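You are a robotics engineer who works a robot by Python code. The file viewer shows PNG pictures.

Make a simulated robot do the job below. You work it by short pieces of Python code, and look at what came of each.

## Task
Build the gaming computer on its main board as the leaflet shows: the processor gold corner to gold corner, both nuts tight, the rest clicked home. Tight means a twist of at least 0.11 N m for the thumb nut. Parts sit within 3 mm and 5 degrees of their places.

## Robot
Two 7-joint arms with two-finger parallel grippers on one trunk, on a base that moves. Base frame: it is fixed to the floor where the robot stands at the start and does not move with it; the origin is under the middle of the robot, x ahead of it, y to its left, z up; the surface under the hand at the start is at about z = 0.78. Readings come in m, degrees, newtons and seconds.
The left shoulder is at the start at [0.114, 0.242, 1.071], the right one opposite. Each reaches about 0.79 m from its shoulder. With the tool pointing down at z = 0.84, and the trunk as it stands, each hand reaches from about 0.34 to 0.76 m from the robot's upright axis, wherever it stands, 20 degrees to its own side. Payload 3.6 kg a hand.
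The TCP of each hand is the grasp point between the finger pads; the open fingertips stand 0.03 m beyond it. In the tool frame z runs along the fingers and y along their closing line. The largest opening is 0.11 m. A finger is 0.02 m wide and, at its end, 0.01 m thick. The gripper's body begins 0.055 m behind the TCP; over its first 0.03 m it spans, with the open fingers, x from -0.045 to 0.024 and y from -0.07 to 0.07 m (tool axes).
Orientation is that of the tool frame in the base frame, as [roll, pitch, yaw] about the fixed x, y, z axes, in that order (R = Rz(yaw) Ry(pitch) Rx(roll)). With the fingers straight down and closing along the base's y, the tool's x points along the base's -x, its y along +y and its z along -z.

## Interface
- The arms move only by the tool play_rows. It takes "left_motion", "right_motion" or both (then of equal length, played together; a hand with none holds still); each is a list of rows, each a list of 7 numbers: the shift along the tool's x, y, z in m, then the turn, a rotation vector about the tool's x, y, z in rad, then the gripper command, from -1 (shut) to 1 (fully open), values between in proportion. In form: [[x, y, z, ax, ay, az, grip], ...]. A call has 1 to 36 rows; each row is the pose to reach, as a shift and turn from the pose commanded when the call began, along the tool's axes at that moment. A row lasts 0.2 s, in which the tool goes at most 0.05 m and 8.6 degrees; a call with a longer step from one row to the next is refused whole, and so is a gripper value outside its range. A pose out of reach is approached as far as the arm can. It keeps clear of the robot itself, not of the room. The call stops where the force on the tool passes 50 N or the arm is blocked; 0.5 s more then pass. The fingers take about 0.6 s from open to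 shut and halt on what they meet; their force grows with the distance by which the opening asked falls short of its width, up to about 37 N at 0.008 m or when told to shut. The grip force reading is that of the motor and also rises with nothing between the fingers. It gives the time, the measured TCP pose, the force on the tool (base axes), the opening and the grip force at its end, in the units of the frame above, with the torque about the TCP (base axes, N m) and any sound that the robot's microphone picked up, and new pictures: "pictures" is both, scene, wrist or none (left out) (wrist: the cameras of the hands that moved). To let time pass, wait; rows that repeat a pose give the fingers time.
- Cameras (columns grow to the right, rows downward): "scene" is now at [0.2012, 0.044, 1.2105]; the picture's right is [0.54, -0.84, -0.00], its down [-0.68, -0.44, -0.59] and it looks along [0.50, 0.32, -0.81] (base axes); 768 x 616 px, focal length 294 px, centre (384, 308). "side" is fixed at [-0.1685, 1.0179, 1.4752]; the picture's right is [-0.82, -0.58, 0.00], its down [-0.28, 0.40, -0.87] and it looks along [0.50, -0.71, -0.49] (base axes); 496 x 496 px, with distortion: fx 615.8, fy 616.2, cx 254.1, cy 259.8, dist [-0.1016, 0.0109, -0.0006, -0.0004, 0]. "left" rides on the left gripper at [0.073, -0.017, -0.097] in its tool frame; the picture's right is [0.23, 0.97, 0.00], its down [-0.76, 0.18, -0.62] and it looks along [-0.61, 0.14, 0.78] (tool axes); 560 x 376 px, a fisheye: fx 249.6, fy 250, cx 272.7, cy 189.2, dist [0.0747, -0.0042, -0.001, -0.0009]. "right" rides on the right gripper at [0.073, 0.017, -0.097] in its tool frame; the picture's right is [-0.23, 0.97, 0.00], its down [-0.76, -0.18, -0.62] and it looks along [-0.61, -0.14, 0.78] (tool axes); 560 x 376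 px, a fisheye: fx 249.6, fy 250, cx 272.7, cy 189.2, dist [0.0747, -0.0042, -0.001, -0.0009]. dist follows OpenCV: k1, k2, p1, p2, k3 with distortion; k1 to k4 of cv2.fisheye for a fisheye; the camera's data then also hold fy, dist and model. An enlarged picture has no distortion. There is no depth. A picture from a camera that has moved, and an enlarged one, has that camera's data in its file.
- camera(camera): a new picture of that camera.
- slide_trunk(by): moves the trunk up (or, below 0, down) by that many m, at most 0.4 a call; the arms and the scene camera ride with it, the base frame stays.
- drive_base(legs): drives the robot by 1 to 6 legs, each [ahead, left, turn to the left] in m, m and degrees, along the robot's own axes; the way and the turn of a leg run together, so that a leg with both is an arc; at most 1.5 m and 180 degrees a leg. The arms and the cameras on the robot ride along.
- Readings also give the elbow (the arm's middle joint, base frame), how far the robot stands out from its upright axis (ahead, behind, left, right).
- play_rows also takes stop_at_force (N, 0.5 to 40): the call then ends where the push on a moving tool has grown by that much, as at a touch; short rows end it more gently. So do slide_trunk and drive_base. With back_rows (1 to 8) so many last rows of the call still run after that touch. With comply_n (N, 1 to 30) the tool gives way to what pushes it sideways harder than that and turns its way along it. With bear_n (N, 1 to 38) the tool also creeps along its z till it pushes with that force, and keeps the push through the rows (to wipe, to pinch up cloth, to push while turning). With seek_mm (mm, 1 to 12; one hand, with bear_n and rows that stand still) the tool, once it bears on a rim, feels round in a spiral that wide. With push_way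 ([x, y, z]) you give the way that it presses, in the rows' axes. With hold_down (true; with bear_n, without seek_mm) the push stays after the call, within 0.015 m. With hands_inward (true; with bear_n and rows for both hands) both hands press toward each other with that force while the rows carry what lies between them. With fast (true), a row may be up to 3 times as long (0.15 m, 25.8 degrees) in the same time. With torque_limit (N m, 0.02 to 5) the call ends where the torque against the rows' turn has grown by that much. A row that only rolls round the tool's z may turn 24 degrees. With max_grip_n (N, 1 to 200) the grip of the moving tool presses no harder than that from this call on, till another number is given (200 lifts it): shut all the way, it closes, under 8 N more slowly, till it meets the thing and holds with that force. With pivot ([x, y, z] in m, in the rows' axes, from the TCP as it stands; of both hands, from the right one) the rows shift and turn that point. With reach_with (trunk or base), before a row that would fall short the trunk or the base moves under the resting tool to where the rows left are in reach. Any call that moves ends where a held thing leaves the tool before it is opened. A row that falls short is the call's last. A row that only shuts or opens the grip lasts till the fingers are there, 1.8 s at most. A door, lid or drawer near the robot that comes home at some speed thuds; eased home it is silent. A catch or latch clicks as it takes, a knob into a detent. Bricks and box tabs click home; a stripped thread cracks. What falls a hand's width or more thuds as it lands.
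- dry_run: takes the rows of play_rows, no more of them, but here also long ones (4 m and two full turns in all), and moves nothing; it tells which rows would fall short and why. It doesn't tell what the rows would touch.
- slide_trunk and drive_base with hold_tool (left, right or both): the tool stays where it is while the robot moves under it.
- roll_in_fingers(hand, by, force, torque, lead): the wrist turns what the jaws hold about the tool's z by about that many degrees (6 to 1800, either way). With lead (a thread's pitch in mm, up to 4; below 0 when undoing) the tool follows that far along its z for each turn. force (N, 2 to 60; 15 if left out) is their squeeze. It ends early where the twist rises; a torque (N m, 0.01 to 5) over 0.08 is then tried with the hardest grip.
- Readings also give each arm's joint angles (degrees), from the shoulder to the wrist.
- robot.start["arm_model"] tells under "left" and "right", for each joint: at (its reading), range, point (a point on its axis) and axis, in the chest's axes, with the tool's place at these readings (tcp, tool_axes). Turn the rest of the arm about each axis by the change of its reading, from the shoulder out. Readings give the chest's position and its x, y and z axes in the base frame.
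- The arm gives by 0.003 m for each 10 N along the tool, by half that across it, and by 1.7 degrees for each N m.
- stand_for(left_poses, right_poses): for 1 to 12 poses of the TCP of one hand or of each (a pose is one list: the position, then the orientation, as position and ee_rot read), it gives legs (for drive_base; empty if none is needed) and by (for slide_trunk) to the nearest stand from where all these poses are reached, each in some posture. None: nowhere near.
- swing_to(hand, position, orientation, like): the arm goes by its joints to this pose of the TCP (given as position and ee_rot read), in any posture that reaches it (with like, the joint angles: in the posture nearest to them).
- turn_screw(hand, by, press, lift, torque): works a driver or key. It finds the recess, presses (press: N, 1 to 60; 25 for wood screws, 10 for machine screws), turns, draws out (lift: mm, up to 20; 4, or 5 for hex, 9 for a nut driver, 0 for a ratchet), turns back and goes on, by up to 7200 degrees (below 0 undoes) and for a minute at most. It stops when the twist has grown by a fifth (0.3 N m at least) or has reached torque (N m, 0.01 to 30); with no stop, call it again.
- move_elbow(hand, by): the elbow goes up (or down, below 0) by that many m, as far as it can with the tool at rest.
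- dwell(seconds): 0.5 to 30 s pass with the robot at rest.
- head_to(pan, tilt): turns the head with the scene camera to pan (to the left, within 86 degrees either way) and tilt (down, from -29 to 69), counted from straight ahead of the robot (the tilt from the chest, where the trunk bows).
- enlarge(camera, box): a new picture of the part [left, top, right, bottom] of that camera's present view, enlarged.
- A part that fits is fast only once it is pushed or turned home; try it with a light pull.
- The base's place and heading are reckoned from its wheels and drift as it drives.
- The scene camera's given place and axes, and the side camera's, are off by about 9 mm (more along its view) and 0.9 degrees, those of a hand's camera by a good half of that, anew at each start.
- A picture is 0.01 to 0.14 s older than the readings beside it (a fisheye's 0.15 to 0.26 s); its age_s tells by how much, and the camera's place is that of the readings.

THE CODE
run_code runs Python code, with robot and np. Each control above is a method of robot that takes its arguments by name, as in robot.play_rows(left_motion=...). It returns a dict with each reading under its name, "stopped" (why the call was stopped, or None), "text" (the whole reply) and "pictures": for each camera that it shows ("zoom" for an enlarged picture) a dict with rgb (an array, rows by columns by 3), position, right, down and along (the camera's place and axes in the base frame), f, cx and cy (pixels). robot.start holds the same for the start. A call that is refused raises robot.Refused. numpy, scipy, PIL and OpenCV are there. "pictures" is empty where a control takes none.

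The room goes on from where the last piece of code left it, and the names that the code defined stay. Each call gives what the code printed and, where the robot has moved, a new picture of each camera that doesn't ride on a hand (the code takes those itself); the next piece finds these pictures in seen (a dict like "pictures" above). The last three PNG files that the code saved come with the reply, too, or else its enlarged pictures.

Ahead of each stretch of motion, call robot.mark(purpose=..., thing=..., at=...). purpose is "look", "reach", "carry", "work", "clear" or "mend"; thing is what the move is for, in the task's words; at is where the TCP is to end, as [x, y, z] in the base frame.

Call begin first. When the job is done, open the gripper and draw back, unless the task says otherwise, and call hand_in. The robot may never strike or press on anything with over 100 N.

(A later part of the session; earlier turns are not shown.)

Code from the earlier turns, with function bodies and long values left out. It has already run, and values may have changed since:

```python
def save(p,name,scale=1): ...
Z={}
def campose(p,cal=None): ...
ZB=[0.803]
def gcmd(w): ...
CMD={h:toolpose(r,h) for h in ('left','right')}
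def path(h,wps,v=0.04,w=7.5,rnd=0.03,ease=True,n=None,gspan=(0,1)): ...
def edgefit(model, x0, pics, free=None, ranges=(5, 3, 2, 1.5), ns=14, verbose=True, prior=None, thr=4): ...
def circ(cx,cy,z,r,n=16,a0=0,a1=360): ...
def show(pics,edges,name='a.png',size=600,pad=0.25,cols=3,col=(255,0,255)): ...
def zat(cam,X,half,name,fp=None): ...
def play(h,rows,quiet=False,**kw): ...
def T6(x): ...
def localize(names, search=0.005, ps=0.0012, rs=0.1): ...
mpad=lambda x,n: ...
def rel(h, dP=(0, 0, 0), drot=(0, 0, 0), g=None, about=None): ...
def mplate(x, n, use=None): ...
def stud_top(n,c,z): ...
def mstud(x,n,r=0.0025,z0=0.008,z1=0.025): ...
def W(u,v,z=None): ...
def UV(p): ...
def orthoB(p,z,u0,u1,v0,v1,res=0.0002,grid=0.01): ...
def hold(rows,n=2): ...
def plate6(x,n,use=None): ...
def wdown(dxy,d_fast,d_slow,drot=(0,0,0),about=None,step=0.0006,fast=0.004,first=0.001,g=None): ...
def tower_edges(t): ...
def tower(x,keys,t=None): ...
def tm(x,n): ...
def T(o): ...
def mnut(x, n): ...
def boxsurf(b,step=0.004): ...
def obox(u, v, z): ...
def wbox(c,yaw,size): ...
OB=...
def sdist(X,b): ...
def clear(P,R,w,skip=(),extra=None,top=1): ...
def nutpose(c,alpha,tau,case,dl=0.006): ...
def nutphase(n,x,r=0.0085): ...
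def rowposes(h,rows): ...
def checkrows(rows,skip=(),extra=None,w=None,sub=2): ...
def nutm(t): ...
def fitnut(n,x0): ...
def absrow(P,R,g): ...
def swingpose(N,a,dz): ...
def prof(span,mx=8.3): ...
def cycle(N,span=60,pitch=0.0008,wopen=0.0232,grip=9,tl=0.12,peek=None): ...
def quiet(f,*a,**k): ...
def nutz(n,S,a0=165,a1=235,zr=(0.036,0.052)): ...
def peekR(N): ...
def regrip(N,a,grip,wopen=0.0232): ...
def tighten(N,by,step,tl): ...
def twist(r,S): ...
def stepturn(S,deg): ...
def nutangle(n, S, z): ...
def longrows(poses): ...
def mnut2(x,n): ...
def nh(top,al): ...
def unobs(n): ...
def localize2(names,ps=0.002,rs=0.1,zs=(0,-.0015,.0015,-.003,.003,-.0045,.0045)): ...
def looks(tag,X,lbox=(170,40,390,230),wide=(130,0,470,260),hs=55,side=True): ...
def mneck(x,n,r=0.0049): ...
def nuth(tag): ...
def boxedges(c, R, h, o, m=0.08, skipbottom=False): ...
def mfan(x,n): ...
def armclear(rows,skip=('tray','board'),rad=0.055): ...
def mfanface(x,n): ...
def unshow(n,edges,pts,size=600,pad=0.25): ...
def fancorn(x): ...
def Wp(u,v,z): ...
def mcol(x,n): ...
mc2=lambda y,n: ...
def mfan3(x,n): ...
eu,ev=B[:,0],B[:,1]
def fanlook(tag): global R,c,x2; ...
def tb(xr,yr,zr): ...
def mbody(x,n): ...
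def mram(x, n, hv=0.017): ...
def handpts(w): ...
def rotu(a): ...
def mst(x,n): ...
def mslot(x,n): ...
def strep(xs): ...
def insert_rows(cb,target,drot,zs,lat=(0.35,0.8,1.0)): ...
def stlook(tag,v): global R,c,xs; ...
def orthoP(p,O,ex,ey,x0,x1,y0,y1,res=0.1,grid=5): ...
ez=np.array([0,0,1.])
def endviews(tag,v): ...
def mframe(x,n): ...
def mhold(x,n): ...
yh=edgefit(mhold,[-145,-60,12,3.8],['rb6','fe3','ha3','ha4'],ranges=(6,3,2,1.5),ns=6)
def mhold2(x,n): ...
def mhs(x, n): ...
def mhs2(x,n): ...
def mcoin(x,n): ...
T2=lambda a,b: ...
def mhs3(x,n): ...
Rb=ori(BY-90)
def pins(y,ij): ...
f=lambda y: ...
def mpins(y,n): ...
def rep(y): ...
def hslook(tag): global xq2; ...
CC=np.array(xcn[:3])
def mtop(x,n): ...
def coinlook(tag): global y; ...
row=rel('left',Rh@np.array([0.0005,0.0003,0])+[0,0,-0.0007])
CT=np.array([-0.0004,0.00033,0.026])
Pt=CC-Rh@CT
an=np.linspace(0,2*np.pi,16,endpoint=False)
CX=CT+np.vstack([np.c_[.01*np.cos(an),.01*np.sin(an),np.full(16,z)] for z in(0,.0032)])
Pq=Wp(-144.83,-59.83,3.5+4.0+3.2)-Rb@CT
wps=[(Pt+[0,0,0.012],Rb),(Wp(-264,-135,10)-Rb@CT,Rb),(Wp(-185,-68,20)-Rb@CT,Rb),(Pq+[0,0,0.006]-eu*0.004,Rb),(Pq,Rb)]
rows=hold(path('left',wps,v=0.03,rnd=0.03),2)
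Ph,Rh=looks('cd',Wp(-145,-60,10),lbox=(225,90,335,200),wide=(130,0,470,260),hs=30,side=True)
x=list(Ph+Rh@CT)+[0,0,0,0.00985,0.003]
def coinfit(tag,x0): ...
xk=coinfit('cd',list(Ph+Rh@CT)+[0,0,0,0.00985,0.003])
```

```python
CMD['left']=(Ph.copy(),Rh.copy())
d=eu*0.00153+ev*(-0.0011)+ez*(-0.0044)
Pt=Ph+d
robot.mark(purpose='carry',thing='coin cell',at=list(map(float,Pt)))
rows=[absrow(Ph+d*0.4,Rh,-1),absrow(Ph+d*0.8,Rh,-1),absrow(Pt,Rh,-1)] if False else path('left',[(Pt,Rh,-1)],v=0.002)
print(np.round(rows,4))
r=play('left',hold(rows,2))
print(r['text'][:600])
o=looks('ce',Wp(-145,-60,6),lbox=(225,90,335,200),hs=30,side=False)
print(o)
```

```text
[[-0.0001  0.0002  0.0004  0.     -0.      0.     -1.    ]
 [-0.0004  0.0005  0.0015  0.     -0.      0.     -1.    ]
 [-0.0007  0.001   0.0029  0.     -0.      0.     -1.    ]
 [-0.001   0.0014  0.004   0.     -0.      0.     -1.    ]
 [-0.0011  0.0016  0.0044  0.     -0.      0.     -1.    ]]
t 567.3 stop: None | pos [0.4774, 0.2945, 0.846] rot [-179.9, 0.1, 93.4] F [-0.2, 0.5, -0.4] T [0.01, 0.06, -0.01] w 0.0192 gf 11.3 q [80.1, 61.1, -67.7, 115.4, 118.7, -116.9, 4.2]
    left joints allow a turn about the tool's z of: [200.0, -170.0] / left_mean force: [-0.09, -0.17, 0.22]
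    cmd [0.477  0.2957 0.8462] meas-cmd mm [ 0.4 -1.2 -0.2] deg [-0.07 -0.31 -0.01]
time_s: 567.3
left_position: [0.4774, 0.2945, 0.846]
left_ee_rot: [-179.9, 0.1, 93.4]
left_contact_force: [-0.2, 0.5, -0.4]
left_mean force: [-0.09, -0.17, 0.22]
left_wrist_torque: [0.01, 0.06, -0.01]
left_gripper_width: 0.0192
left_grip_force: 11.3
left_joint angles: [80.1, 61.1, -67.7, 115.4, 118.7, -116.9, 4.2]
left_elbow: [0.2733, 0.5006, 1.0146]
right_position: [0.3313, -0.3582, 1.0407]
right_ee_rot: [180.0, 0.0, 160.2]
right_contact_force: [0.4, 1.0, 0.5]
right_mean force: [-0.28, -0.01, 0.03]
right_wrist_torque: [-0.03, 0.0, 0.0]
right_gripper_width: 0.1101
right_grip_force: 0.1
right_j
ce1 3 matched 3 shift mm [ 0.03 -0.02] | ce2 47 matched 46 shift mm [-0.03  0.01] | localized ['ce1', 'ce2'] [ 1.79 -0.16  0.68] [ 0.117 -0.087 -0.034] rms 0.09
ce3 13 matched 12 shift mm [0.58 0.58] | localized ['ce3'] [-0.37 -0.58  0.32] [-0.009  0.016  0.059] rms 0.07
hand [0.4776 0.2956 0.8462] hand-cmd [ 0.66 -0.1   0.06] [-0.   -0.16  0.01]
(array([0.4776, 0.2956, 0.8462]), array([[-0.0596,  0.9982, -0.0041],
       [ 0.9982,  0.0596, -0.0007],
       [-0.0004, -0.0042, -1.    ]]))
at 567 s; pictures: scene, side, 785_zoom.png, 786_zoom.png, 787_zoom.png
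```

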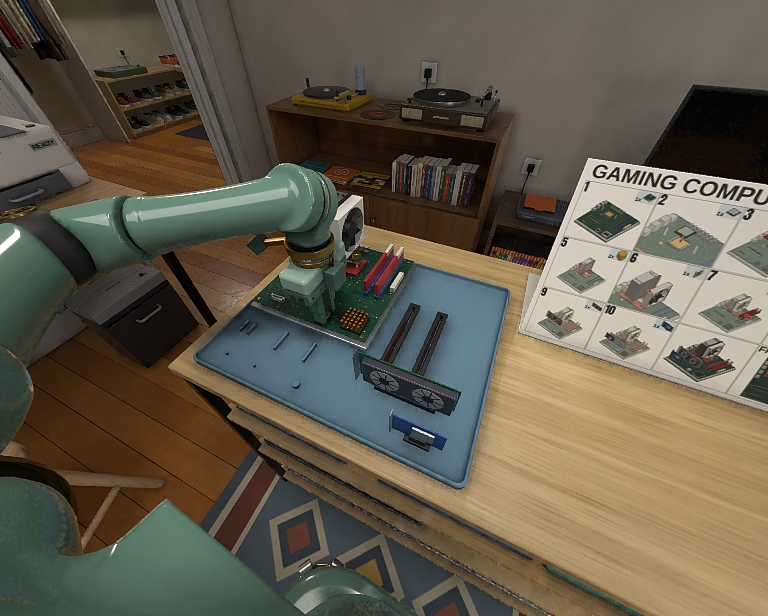

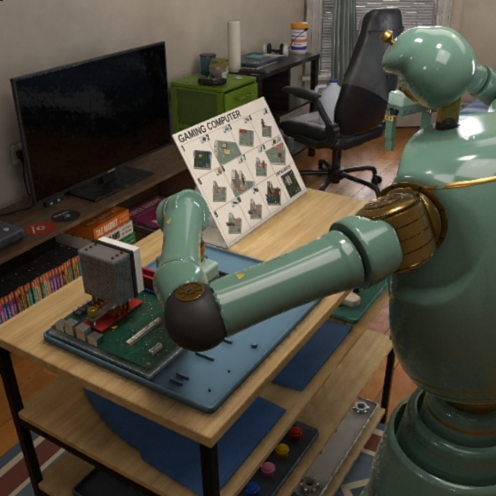

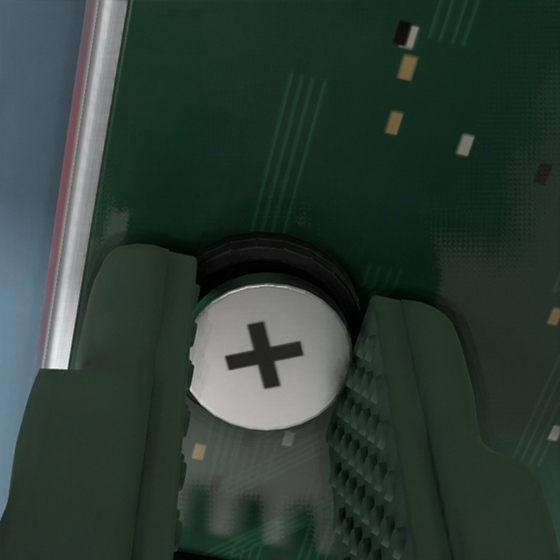

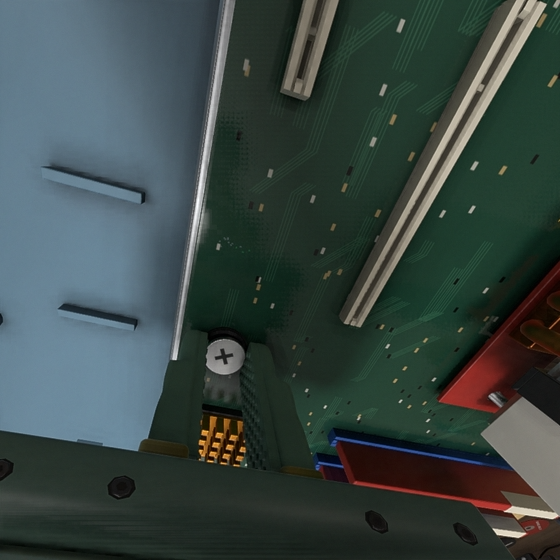

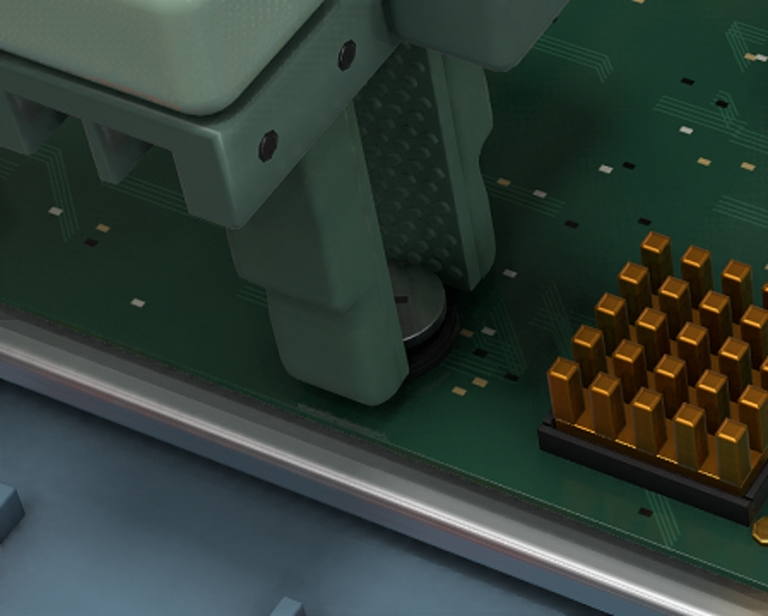

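```python
Ph,Rh=o
Xc=Ph+Rh@CT
print('pred coin top',UV(Xc))
x0=xk.copy(); x0[:3]=Xc
res=coinfit('ce',x0)
print(res)
```

```text
pred coin top [-0.1441 -0.0598]
fit [0.4779 0.295  0.82   0.     0.     0.     0.0098 0.003 ] {'ce1': (61, 0.38), 'ce6': (19, 0.3)}
coin uvz [-144.07  -60.03    7.88] in tool [-0.58  0.35 26.22]
[0.4779 0.295  0.82   0.     0.     0.     0.0098 0.003 ]
at 567 s; pictures: a.png, b.png
```

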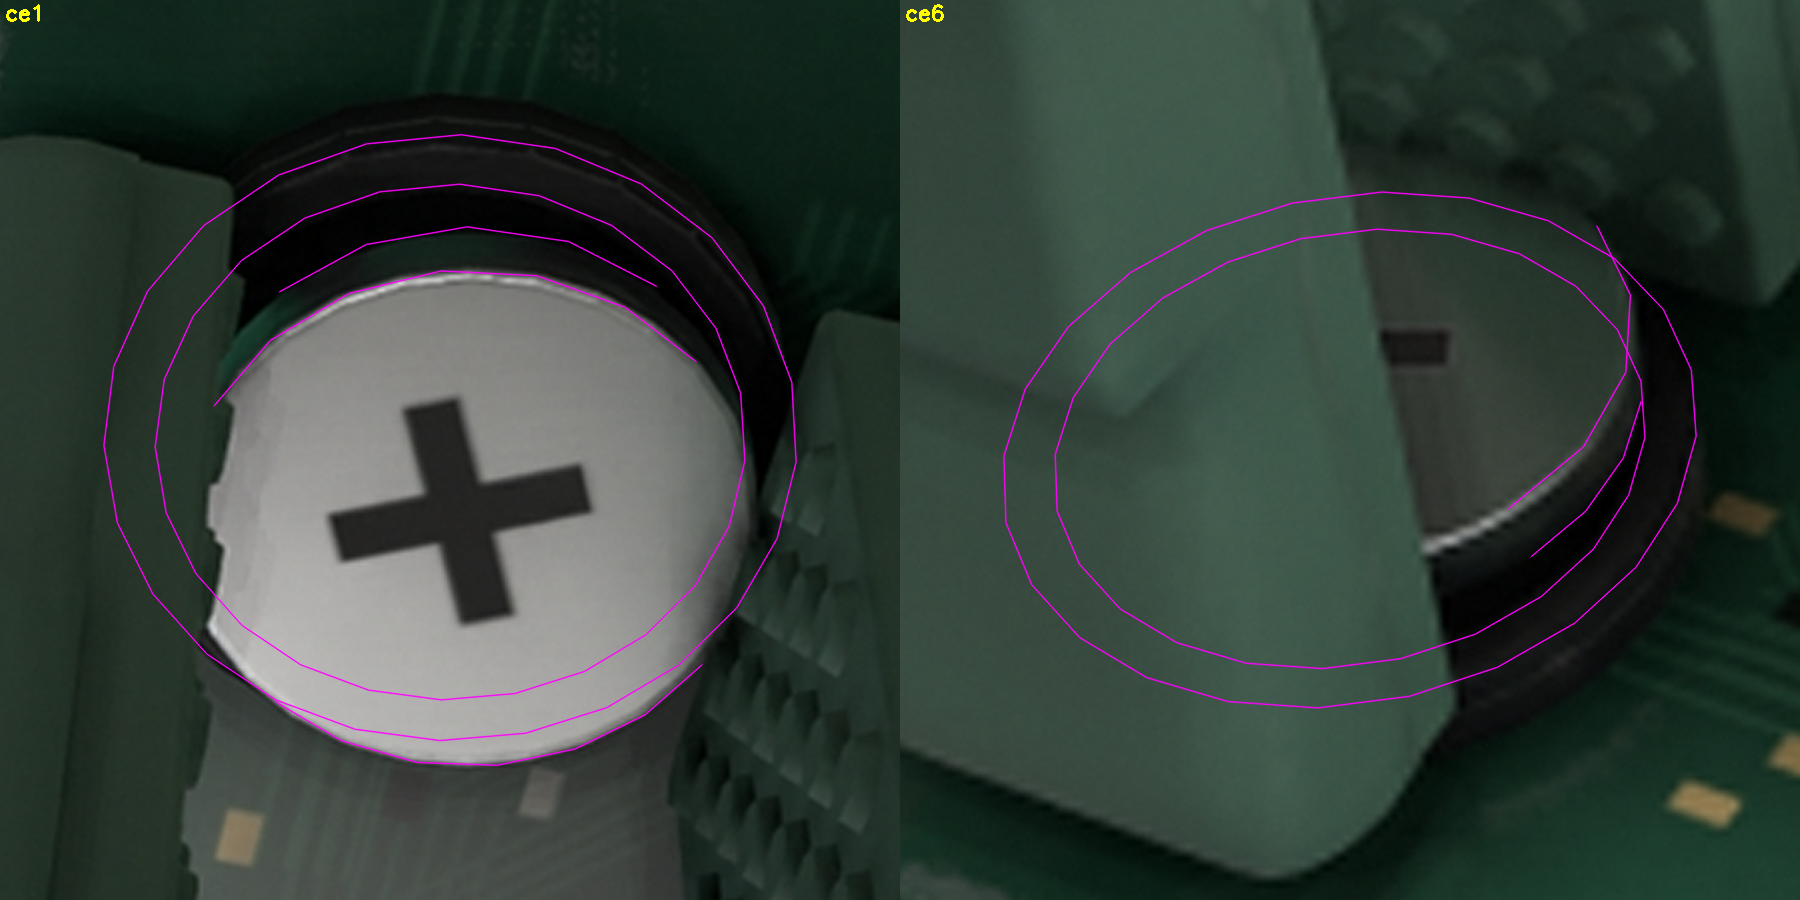

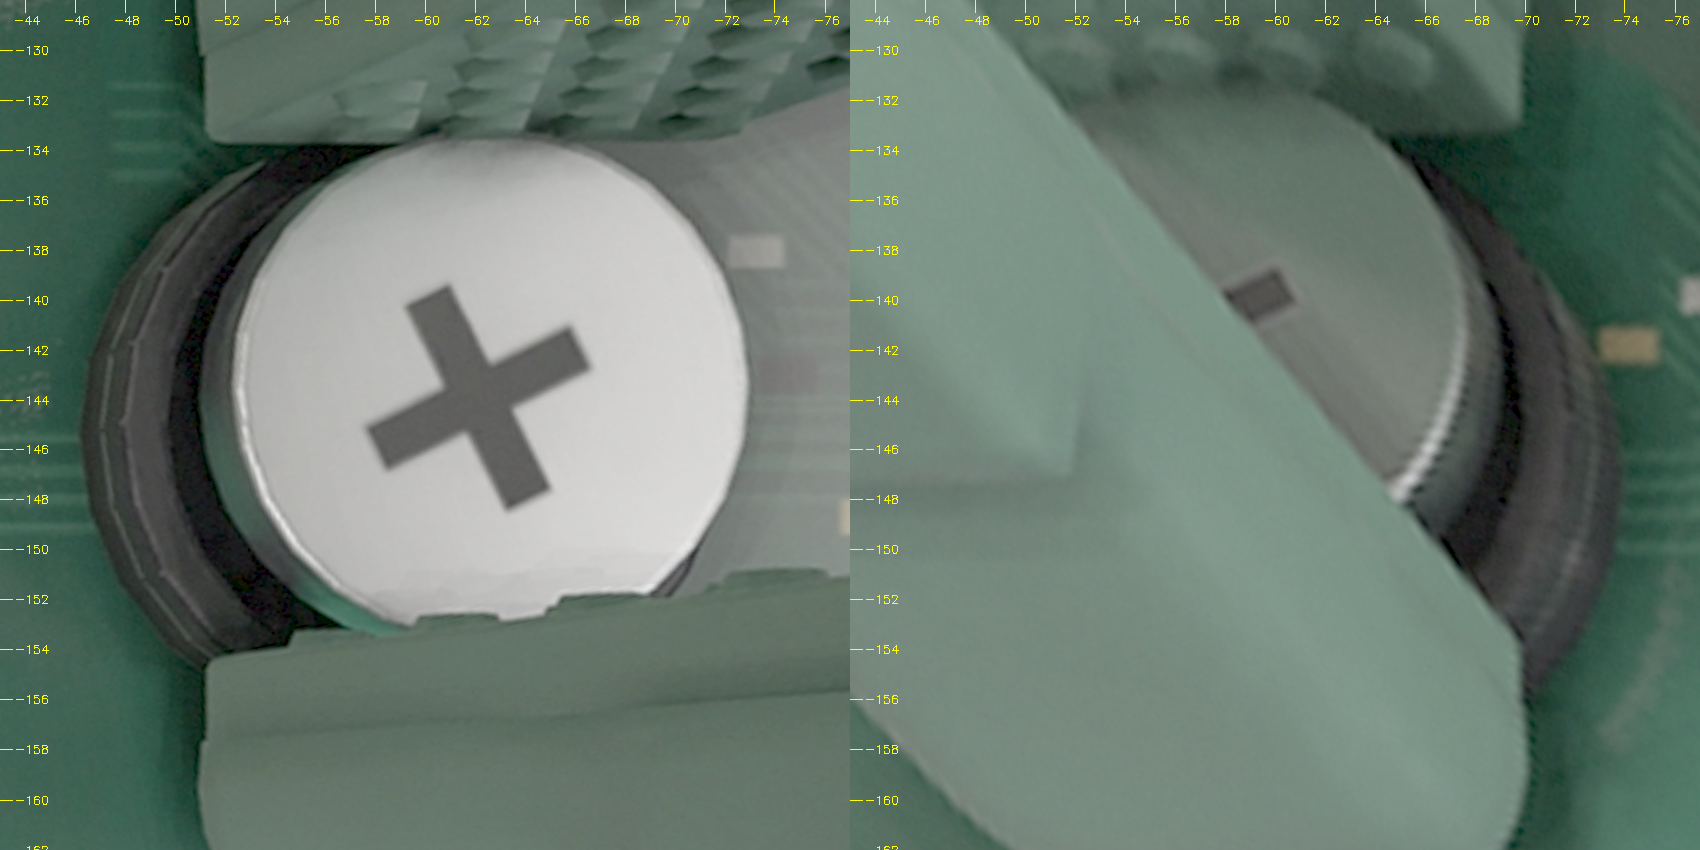

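```python
CMD['left']=(Ph.copy(),Rh.copy())
d=eu*(-0.00065)+ev*(0.00012)+ez*(-0.0014)
Pt=Ph+d
robot.mark(purpose='carry',thing='coin cell',at=list(map(float,Pt)))
rows=path('left',[(Ph+d*np.array([1,1,0.4]),Rh,-1),(Pt,Rh,-1)],v=0.0006,rnd=0.0002)
print(np.round(rows,4))
r=play('left',hold(rows,2))
o=looks('cf',Wp(-145,-60,6),lbox=(225,90,335,200),hs=30,side=False)
Ph,Rh=o
x0=res.copy(); x0[:3]=Ph+Rh@CT
res=coinfit('cf',x0)
```

```text
[[ 0.     -0.0001  0.0001 -0.     -0.     -0.     -1.    ]
 [ 0.0001 -0.0004  0.0004 -0.     -0.     -0.     -1.    ]
 [ 0.0001 -0.0006  0.0008 -0.     -0.     -0.     -1.    ]
 [ 0.0001 -0.0006  0.0012 -0.     -0.     -0.     -1.    ]
 [ 0.0001 -0.0006  0.0014 -0.     -0.     -0.     -1.    ]]
t 569.0 stop: None | pos [0.4762, 0.2944, 0.8452] rot [-180.0, 0.0, 93.4] F [-1.4, 1.3, 3.9] T [0.01, 0.03, 0.01] w 0.0192 gf 11.1 q [80.0, 61.1, -67.8, 115.6, 118.5, -116.9, 4.3]
    left joints allow a turn about the tool's z of: [200.0, -170.0] / left_mean force: [0.4, 0.83, 3.87]
    cmd [0.477  0.2957 0.8448] meas-cmd mm [-0.8 -1.3  0.4] deg [ 0.04 -0.24 -0.02]
cf1 3 matched 3 shift mm [ 0.03 -0.01] | cf2 48 matched 46 shift mm [-0.03  0.01] | localized ['cf1', 'cf2'] [ 1.32 -1.62 -1.69] [ 0.084 -0.067 -0.045] rms 0.1
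cf3 13 matched 12 shift mm [0.58 0.65] | localized ['cf3'] [-0.44 -0.63  0.3 ] [-0.012  0.018  0.057] rms 0.07
hand [0.477  0.2952 0.846 ] hand-cmd [ 0.06 -0.52  1.14] [ 0.11 -0.11  0.01]
fit [0.4774 0.2947 0.8197 0.     0.     0.     0.0098 0.003 ] {'cf1': (58, 0.36), 'cf6': (21, 0.21)}
coin uvz [-144.62  -60.38    7.61] in tool [-0.57  0.36 26.24]
at 569 s; pictures: scene, side, a.png, b.png
```

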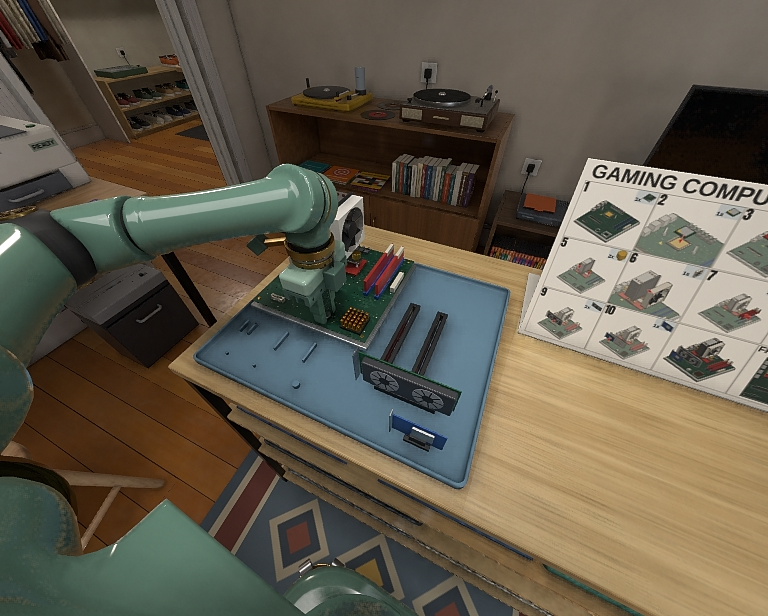

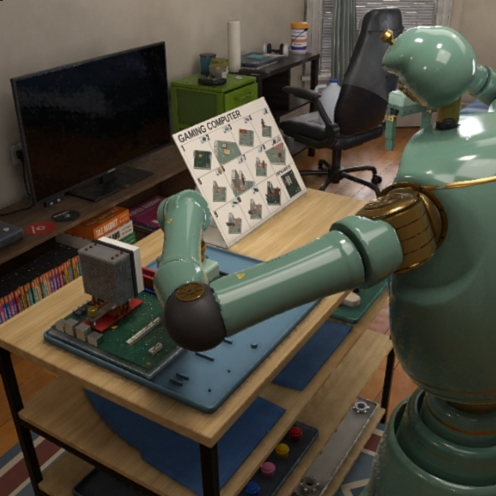

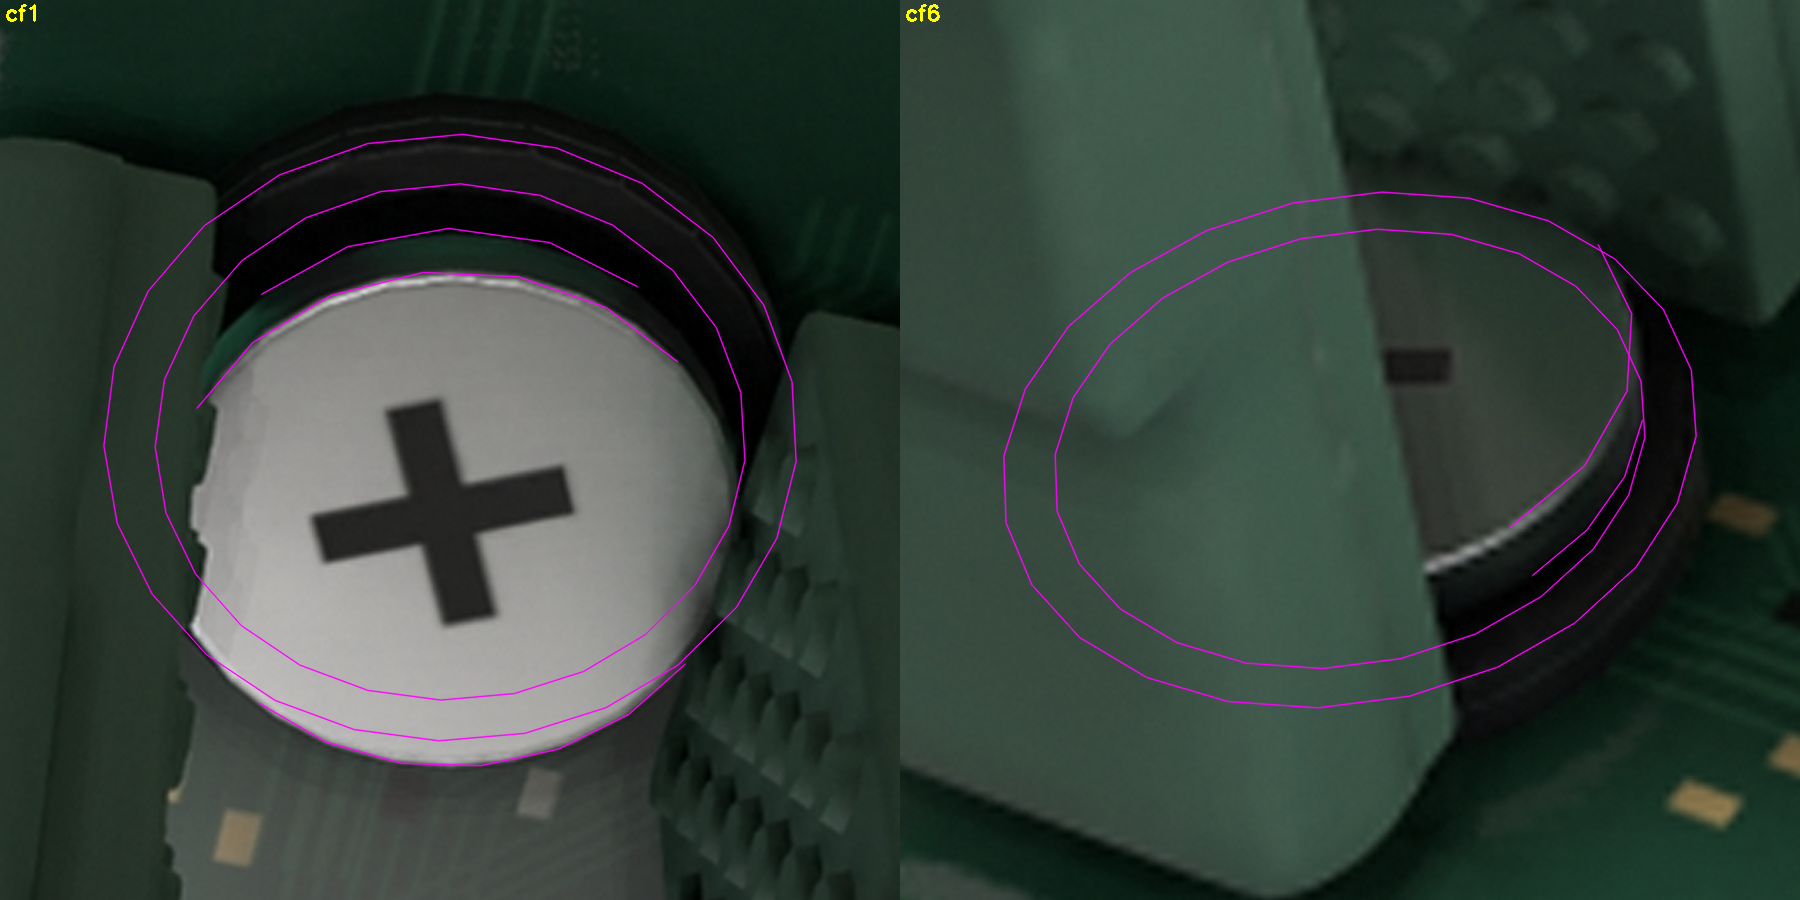

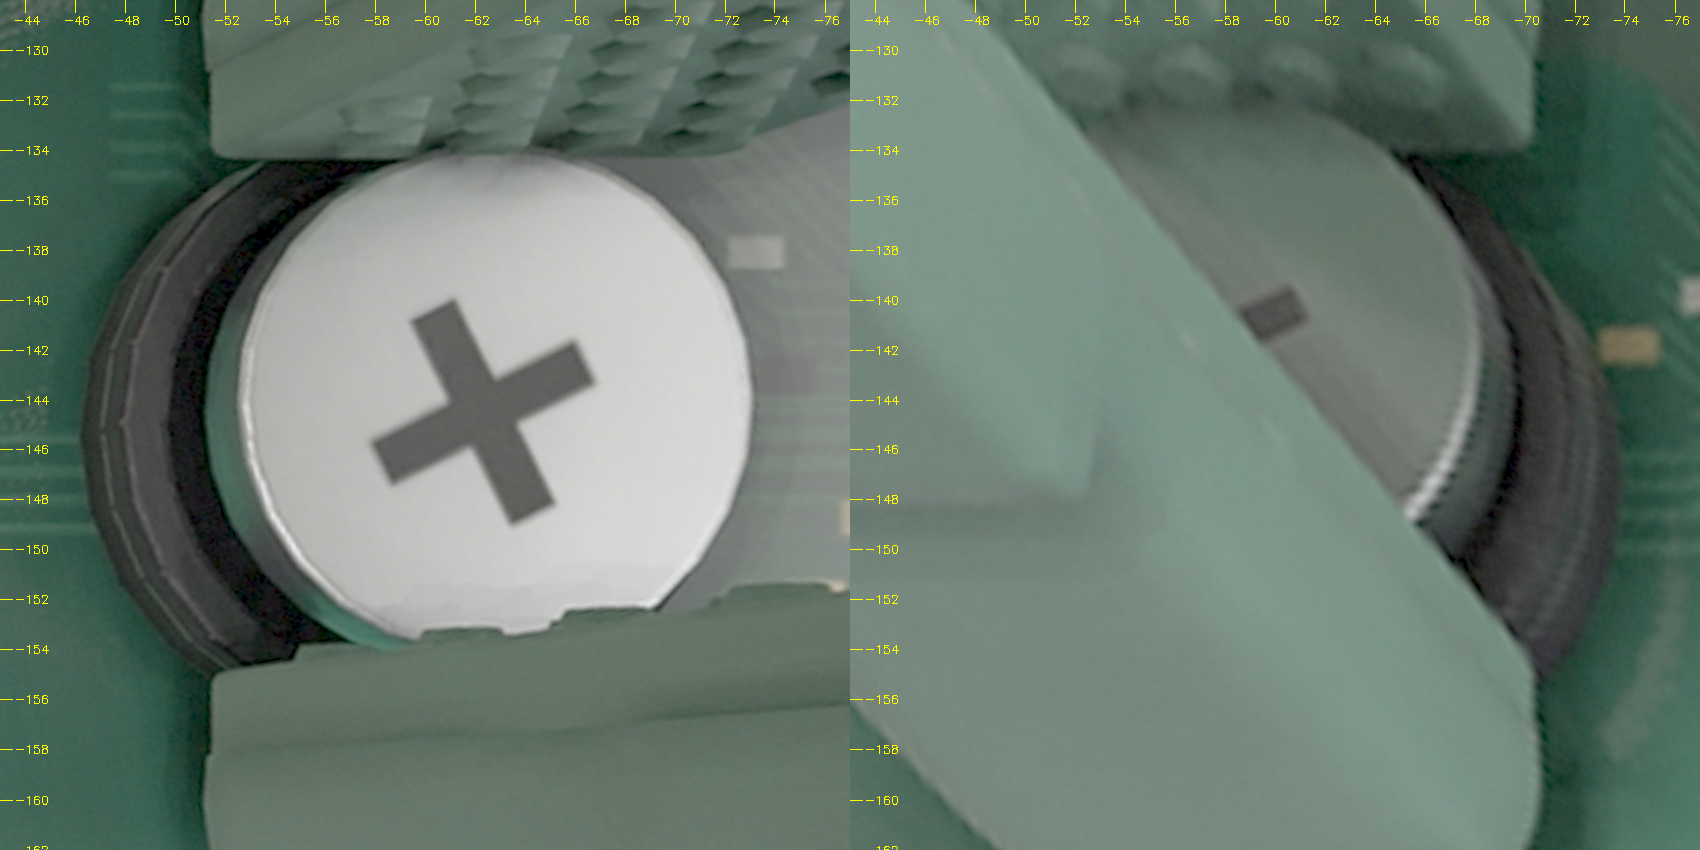

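```python
P0,R0=CMD['left']
Pt=P0+ez*0.0009+ev*0.0002-eu*0.0001
robot.mark(purpose='carry',thing='coin cell',at=list(map(float,Pt)))
rows=path('left',[(Pt,R0,-1)],v=0.0005)
r=play('left',hold(rows,2))
o=looks('cg',Wp(-145,-60,6),lbox=(225,90,335,200),hs=30,side=False)
Ph,Rh=o
x0=res.copy(); x0[:3]=Ph+Rh@CT
res=coinfit('cg',x0)
```

```text
t 570.3 stop: None | pos [0.4759, 0.2948, 0.8452] rot [-180.0, 0.0, 93.4] F [0.5, -0.6, 3.5] T [0.01, -0.05, -0.01] w 0.0192 gf 10.8 q [80.0, 61.2, -67.7, 115.7, 118.5, -116.8, 4.3]
    left joints allow a turn about the tool's z of: [200.0, -170.0] / left_mean force: [0.24, -0.72, 1.48]
    cmd [0.4769 0.2959 0.8457] meas-cmd mm [-1.  -1.1 -0.5] deg [ 0.04 -0.24 -0.02]
cg1 4 matched 3 shift mm [ 0.03 -0.01] | cg2 47 matched 46 shift mm [-0.03  0.  ] | localized ['cg1', 'cg2'] [ 1.27 -1.59 -1.61] [ 0.068 -0.082 -0.046] rms 0.1
cg3 13 matched 12 shift mm [0.68 0.63] | localized ['cg3'] [-0.42 -0.59  0.34] [-0.002  0.022  0.059] rms 0.07
hand [0.4767 0.2955 0.846 ] hand-cmd [-0.17 -0.37  0.25] [ 0.07 -0.11  0.  ]
fit [0.477  0.295  0.8198 0.     0.     0.     0.0098 0.003 ] {'cg1': (55, 0.3), 'cg6': (20, 0.22)}
coin uvz [-144.97  -59.98    7.69] in tool [-0.53  0.34 26.17]
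at 570 s; pictures: scene, side, a.png, b.png
```

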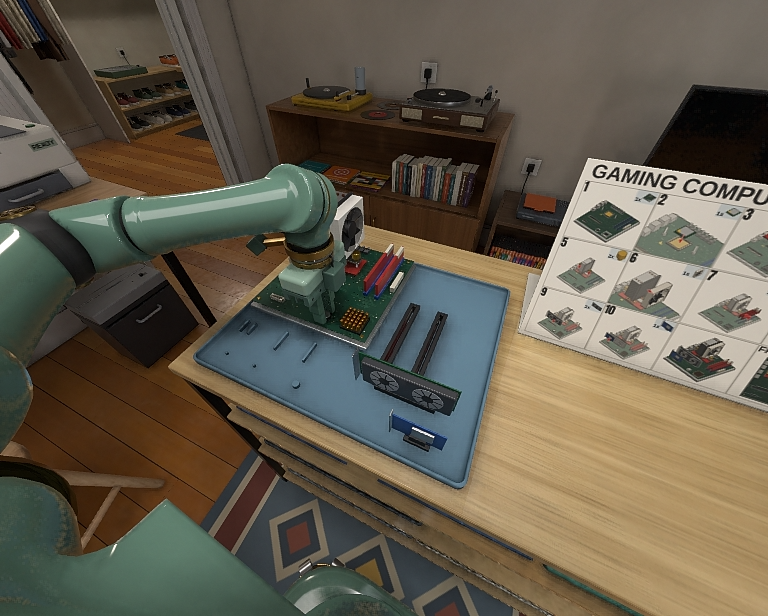

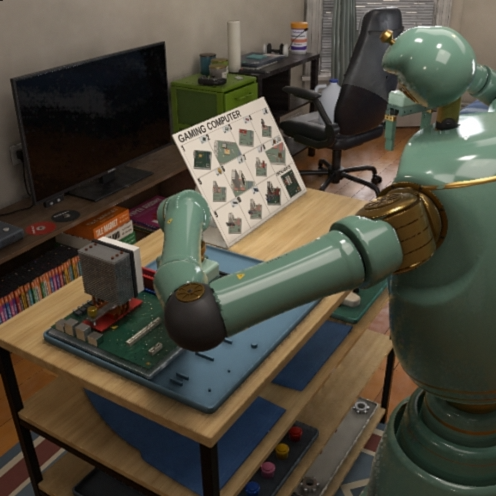

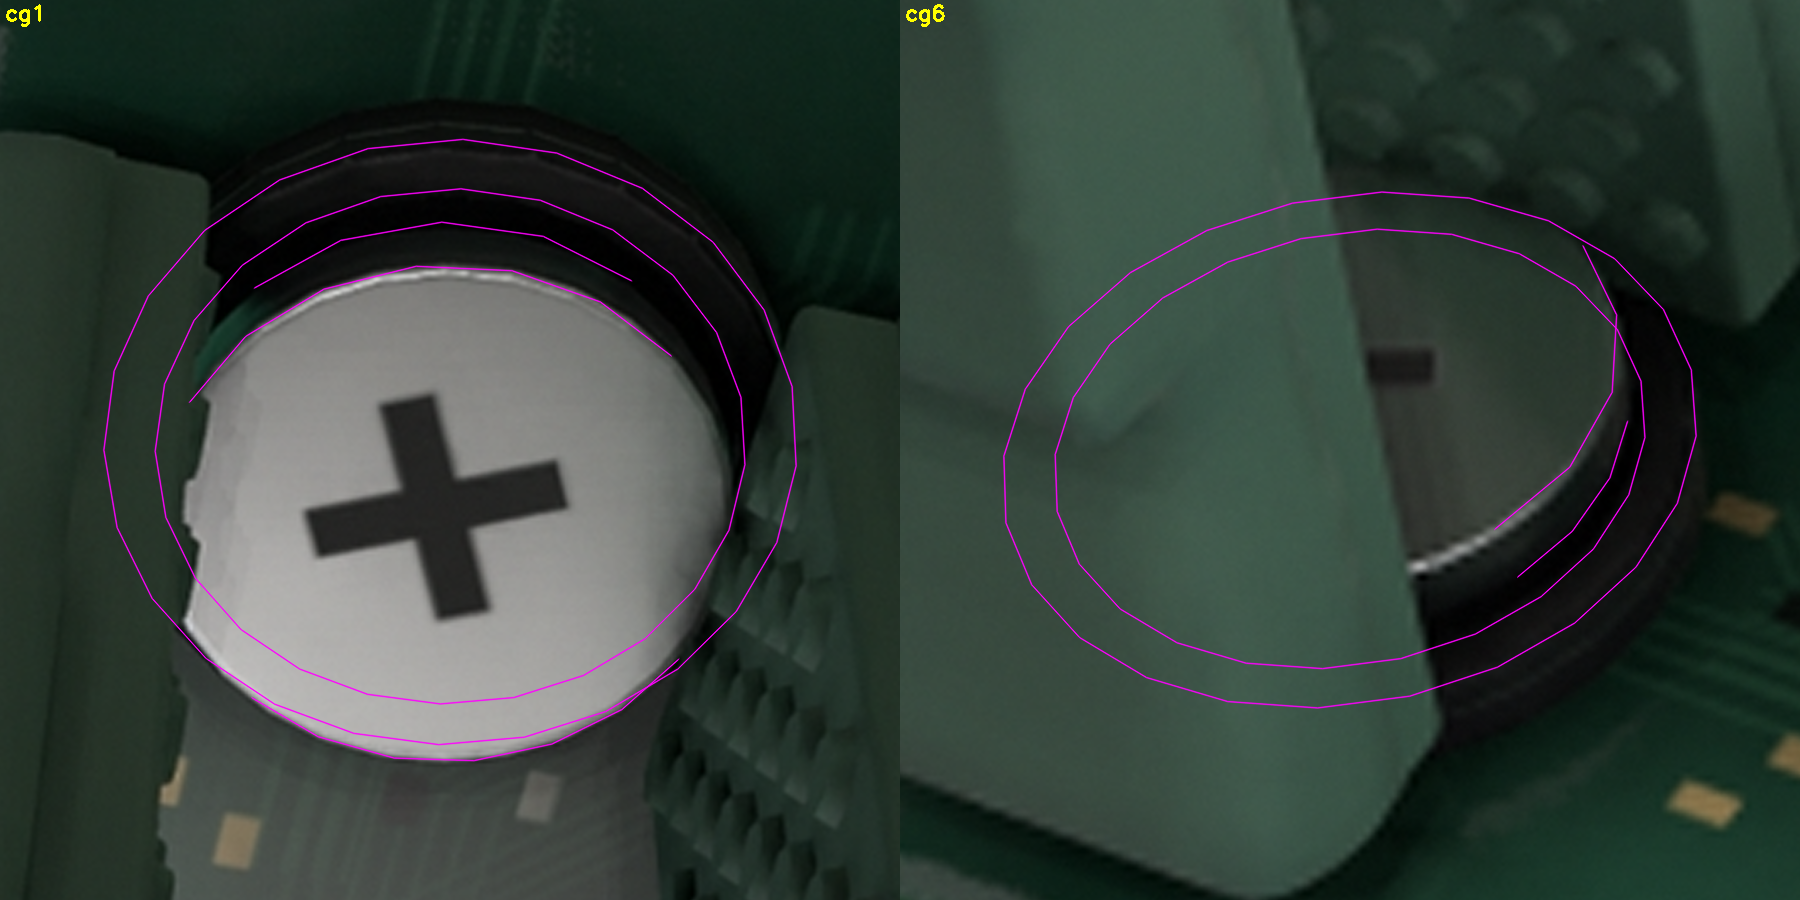

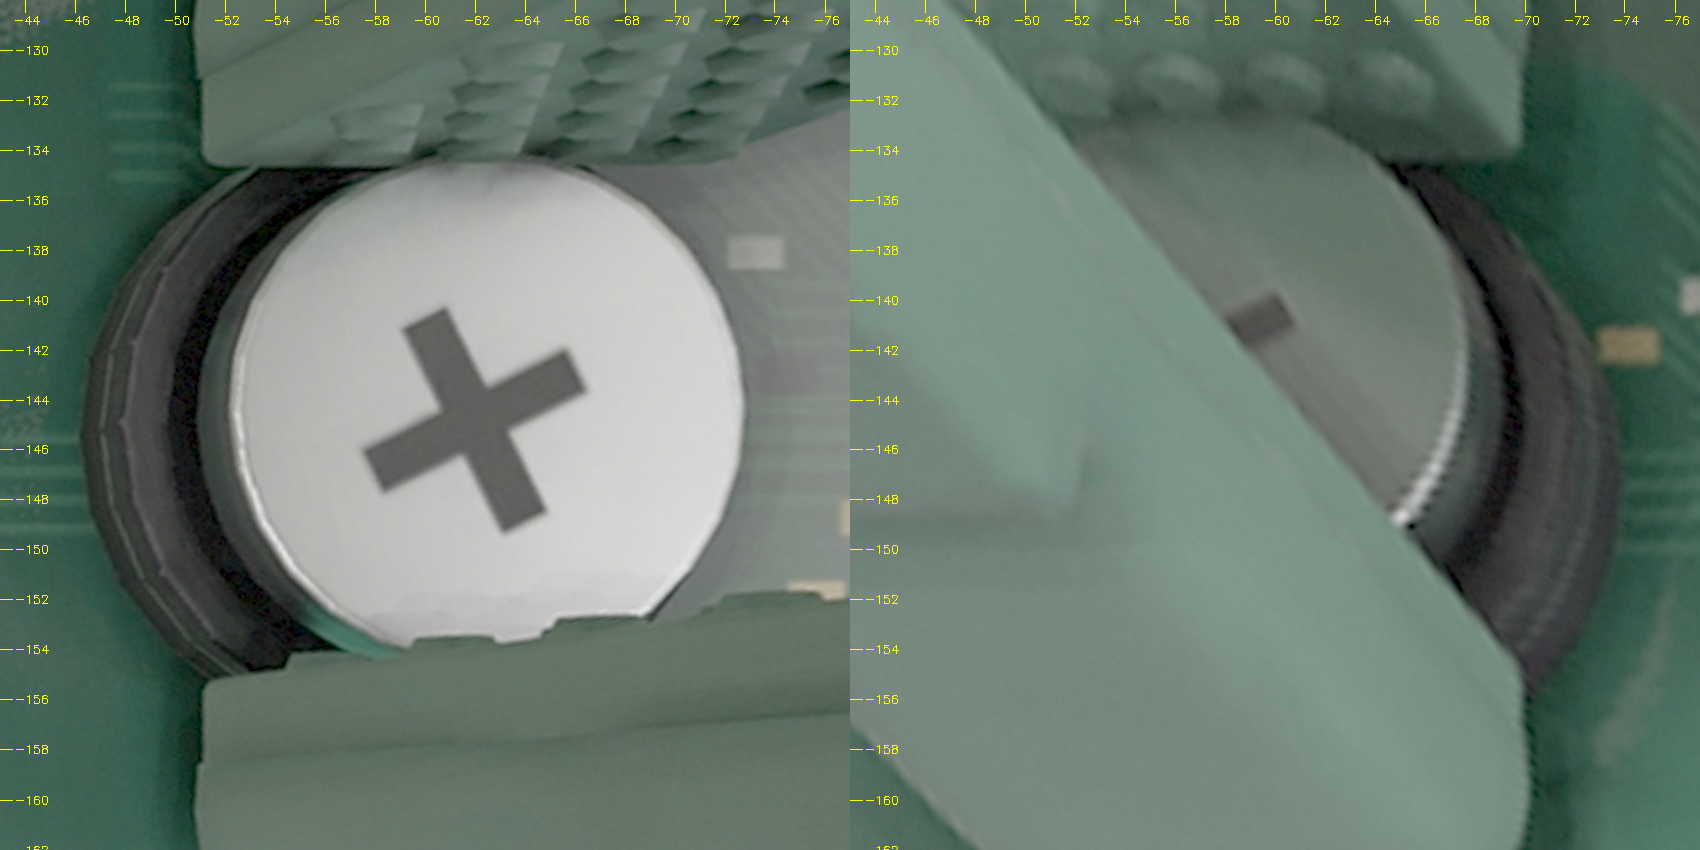

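```python
P0,R0=CMD['left']
Pt=P0+ez*0.009
robot.mark(purpose='clear',thing='coin cell',at=list(map(float,Pt)))
g=gcmd(0.027)
rows=path('left',[(P0,R0,g)],n=1)
print(rows)
rows=[[0,0,0,0,0,0,g]]*3
r=play('left',rows)
print(r['text'][-300:])
o=looks('ch',Wp(-145,-60,6),lbox=(225,90,335,200),hs=30,side=False)
```

```text
[[0.0, 0.0, 0.0, -8.745752567526482e-17, -2.84208778127706e-17, -8.916093534064813e-16, -0.509090909090909]]
t 571.3 stop: None | pos [0.4759, 0.2945, 0.845] rot [-180.0, 0.0, 93.4] F [-0.4, -0.3, 0.0] T [-0.01, 0.02, -0.01] w 0.0271 gf 0.0 q [80.0, 61.2, -67.8, 115.7, 118.5, -116.8, 4.4]
    left joints allow a turn about the tool's z of: [200.0, -170.0] / left_mean force: [-0.02, -0.08, 0.19]
    cmd [0.4769 0.2959 0.8457] meas-cmd mm [-1.  -1.4 -0.7] deg [ 0.04 -0.24 -0.02]
 of: [200.0, -170.0]
trunk travel left (down, up): [-0.193, 0.57]
robot x, y, heading: [-0.0026, -0.0028, -0.1]
stands out: [0.533, 0.271, 0.574, 0.617]
chest position: [0.0934, -0.0014, 1.0839]
chest axes: [[0.9657, 0.0, -0.2596], [0.0, 1.0, 0.0], [0.2596, 0.0, 0.9657]]
head pan, tilt: [28.0, 48.1]
ch1 4 matched 4 shift mm [ 0.02 -0.01] | ch2 47 matched 47 shift mm [-0.03  0.02] | localized ['ch1', 'ch2'] [ 1.32 -1.56 -1.66] [ 0.099 -0.067 -0.05 ] rms 0.09
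ch3 13 matched 12 shift mm [0.63 0.61] | localized ['ch3'] [-0.37 -0.55  0.28] [-0.003  0.017  0.058] rms 0.1
hand [0.4767 0.2953 0.8458] hand-cmd [-0.18 -0.59  0.05] [ 0.1  -0.08  0.01]
at 571 s; pictures: scene, side, 806_zoom.png, 807_zoom.png, 808_zoom.png
```

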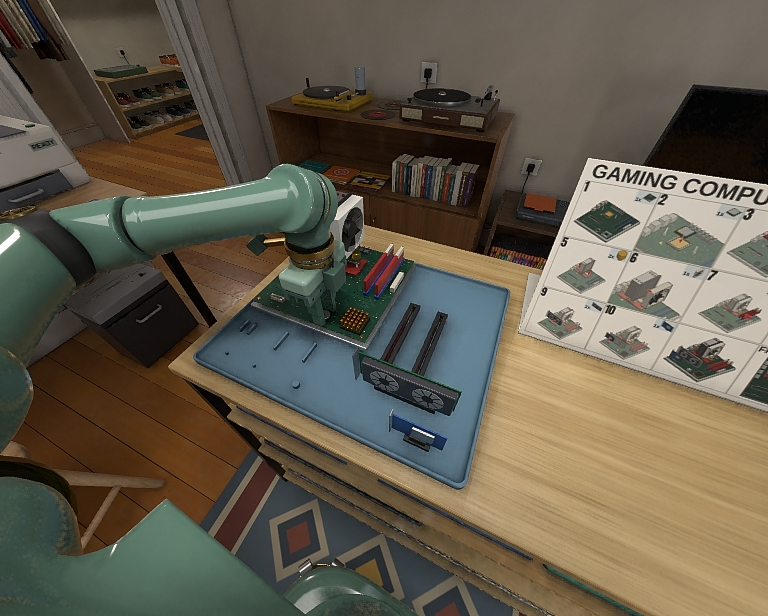

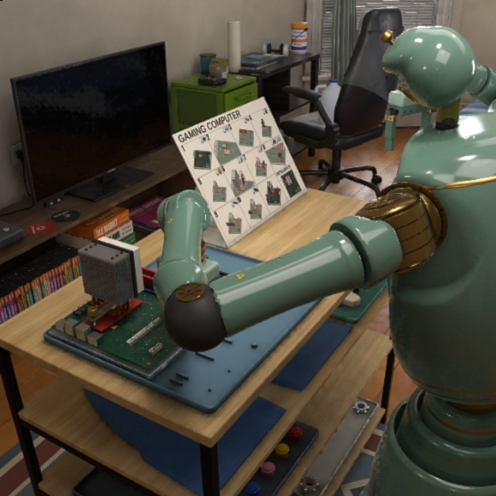

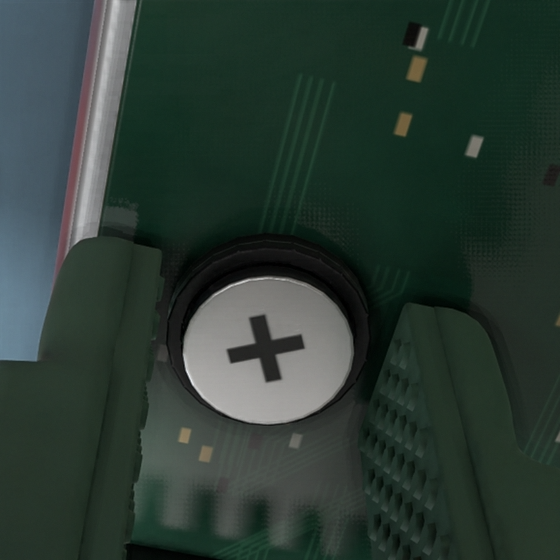

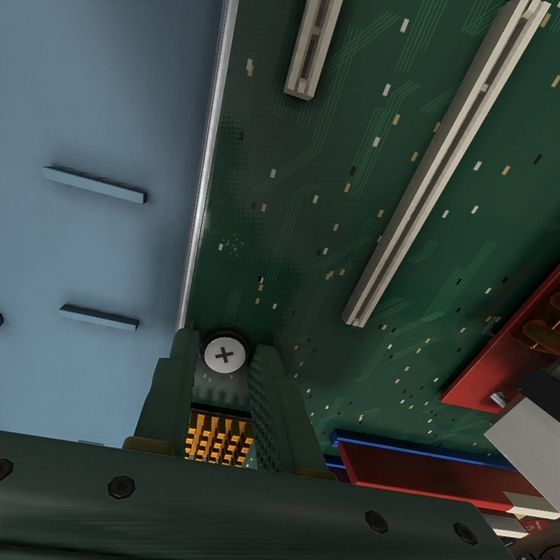

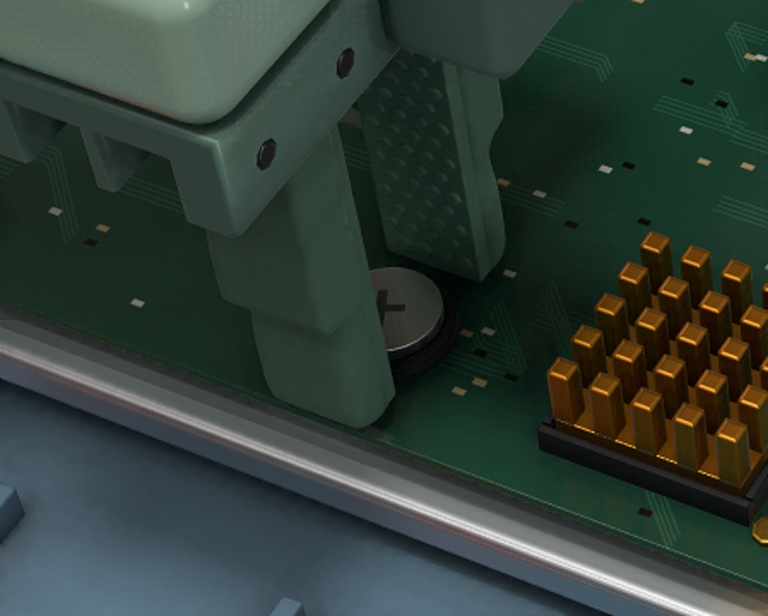

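```python
Ph,Rh=o
x0=res.copy(); x0[2]-=0.001
res=coinfit('ch',x0)
```

```text
fit [0.477  0.2949 0.8185 0.     0.     0.     0.0098 0.003 ] {'ch1': (53, 0.42), 'ch6': (24, 0.51)}
coin uvz [-144.94  -60.07    6.32] in tool [-0.4   0.41 27.34]
at 571 s; pictures: a.png, b.png
```

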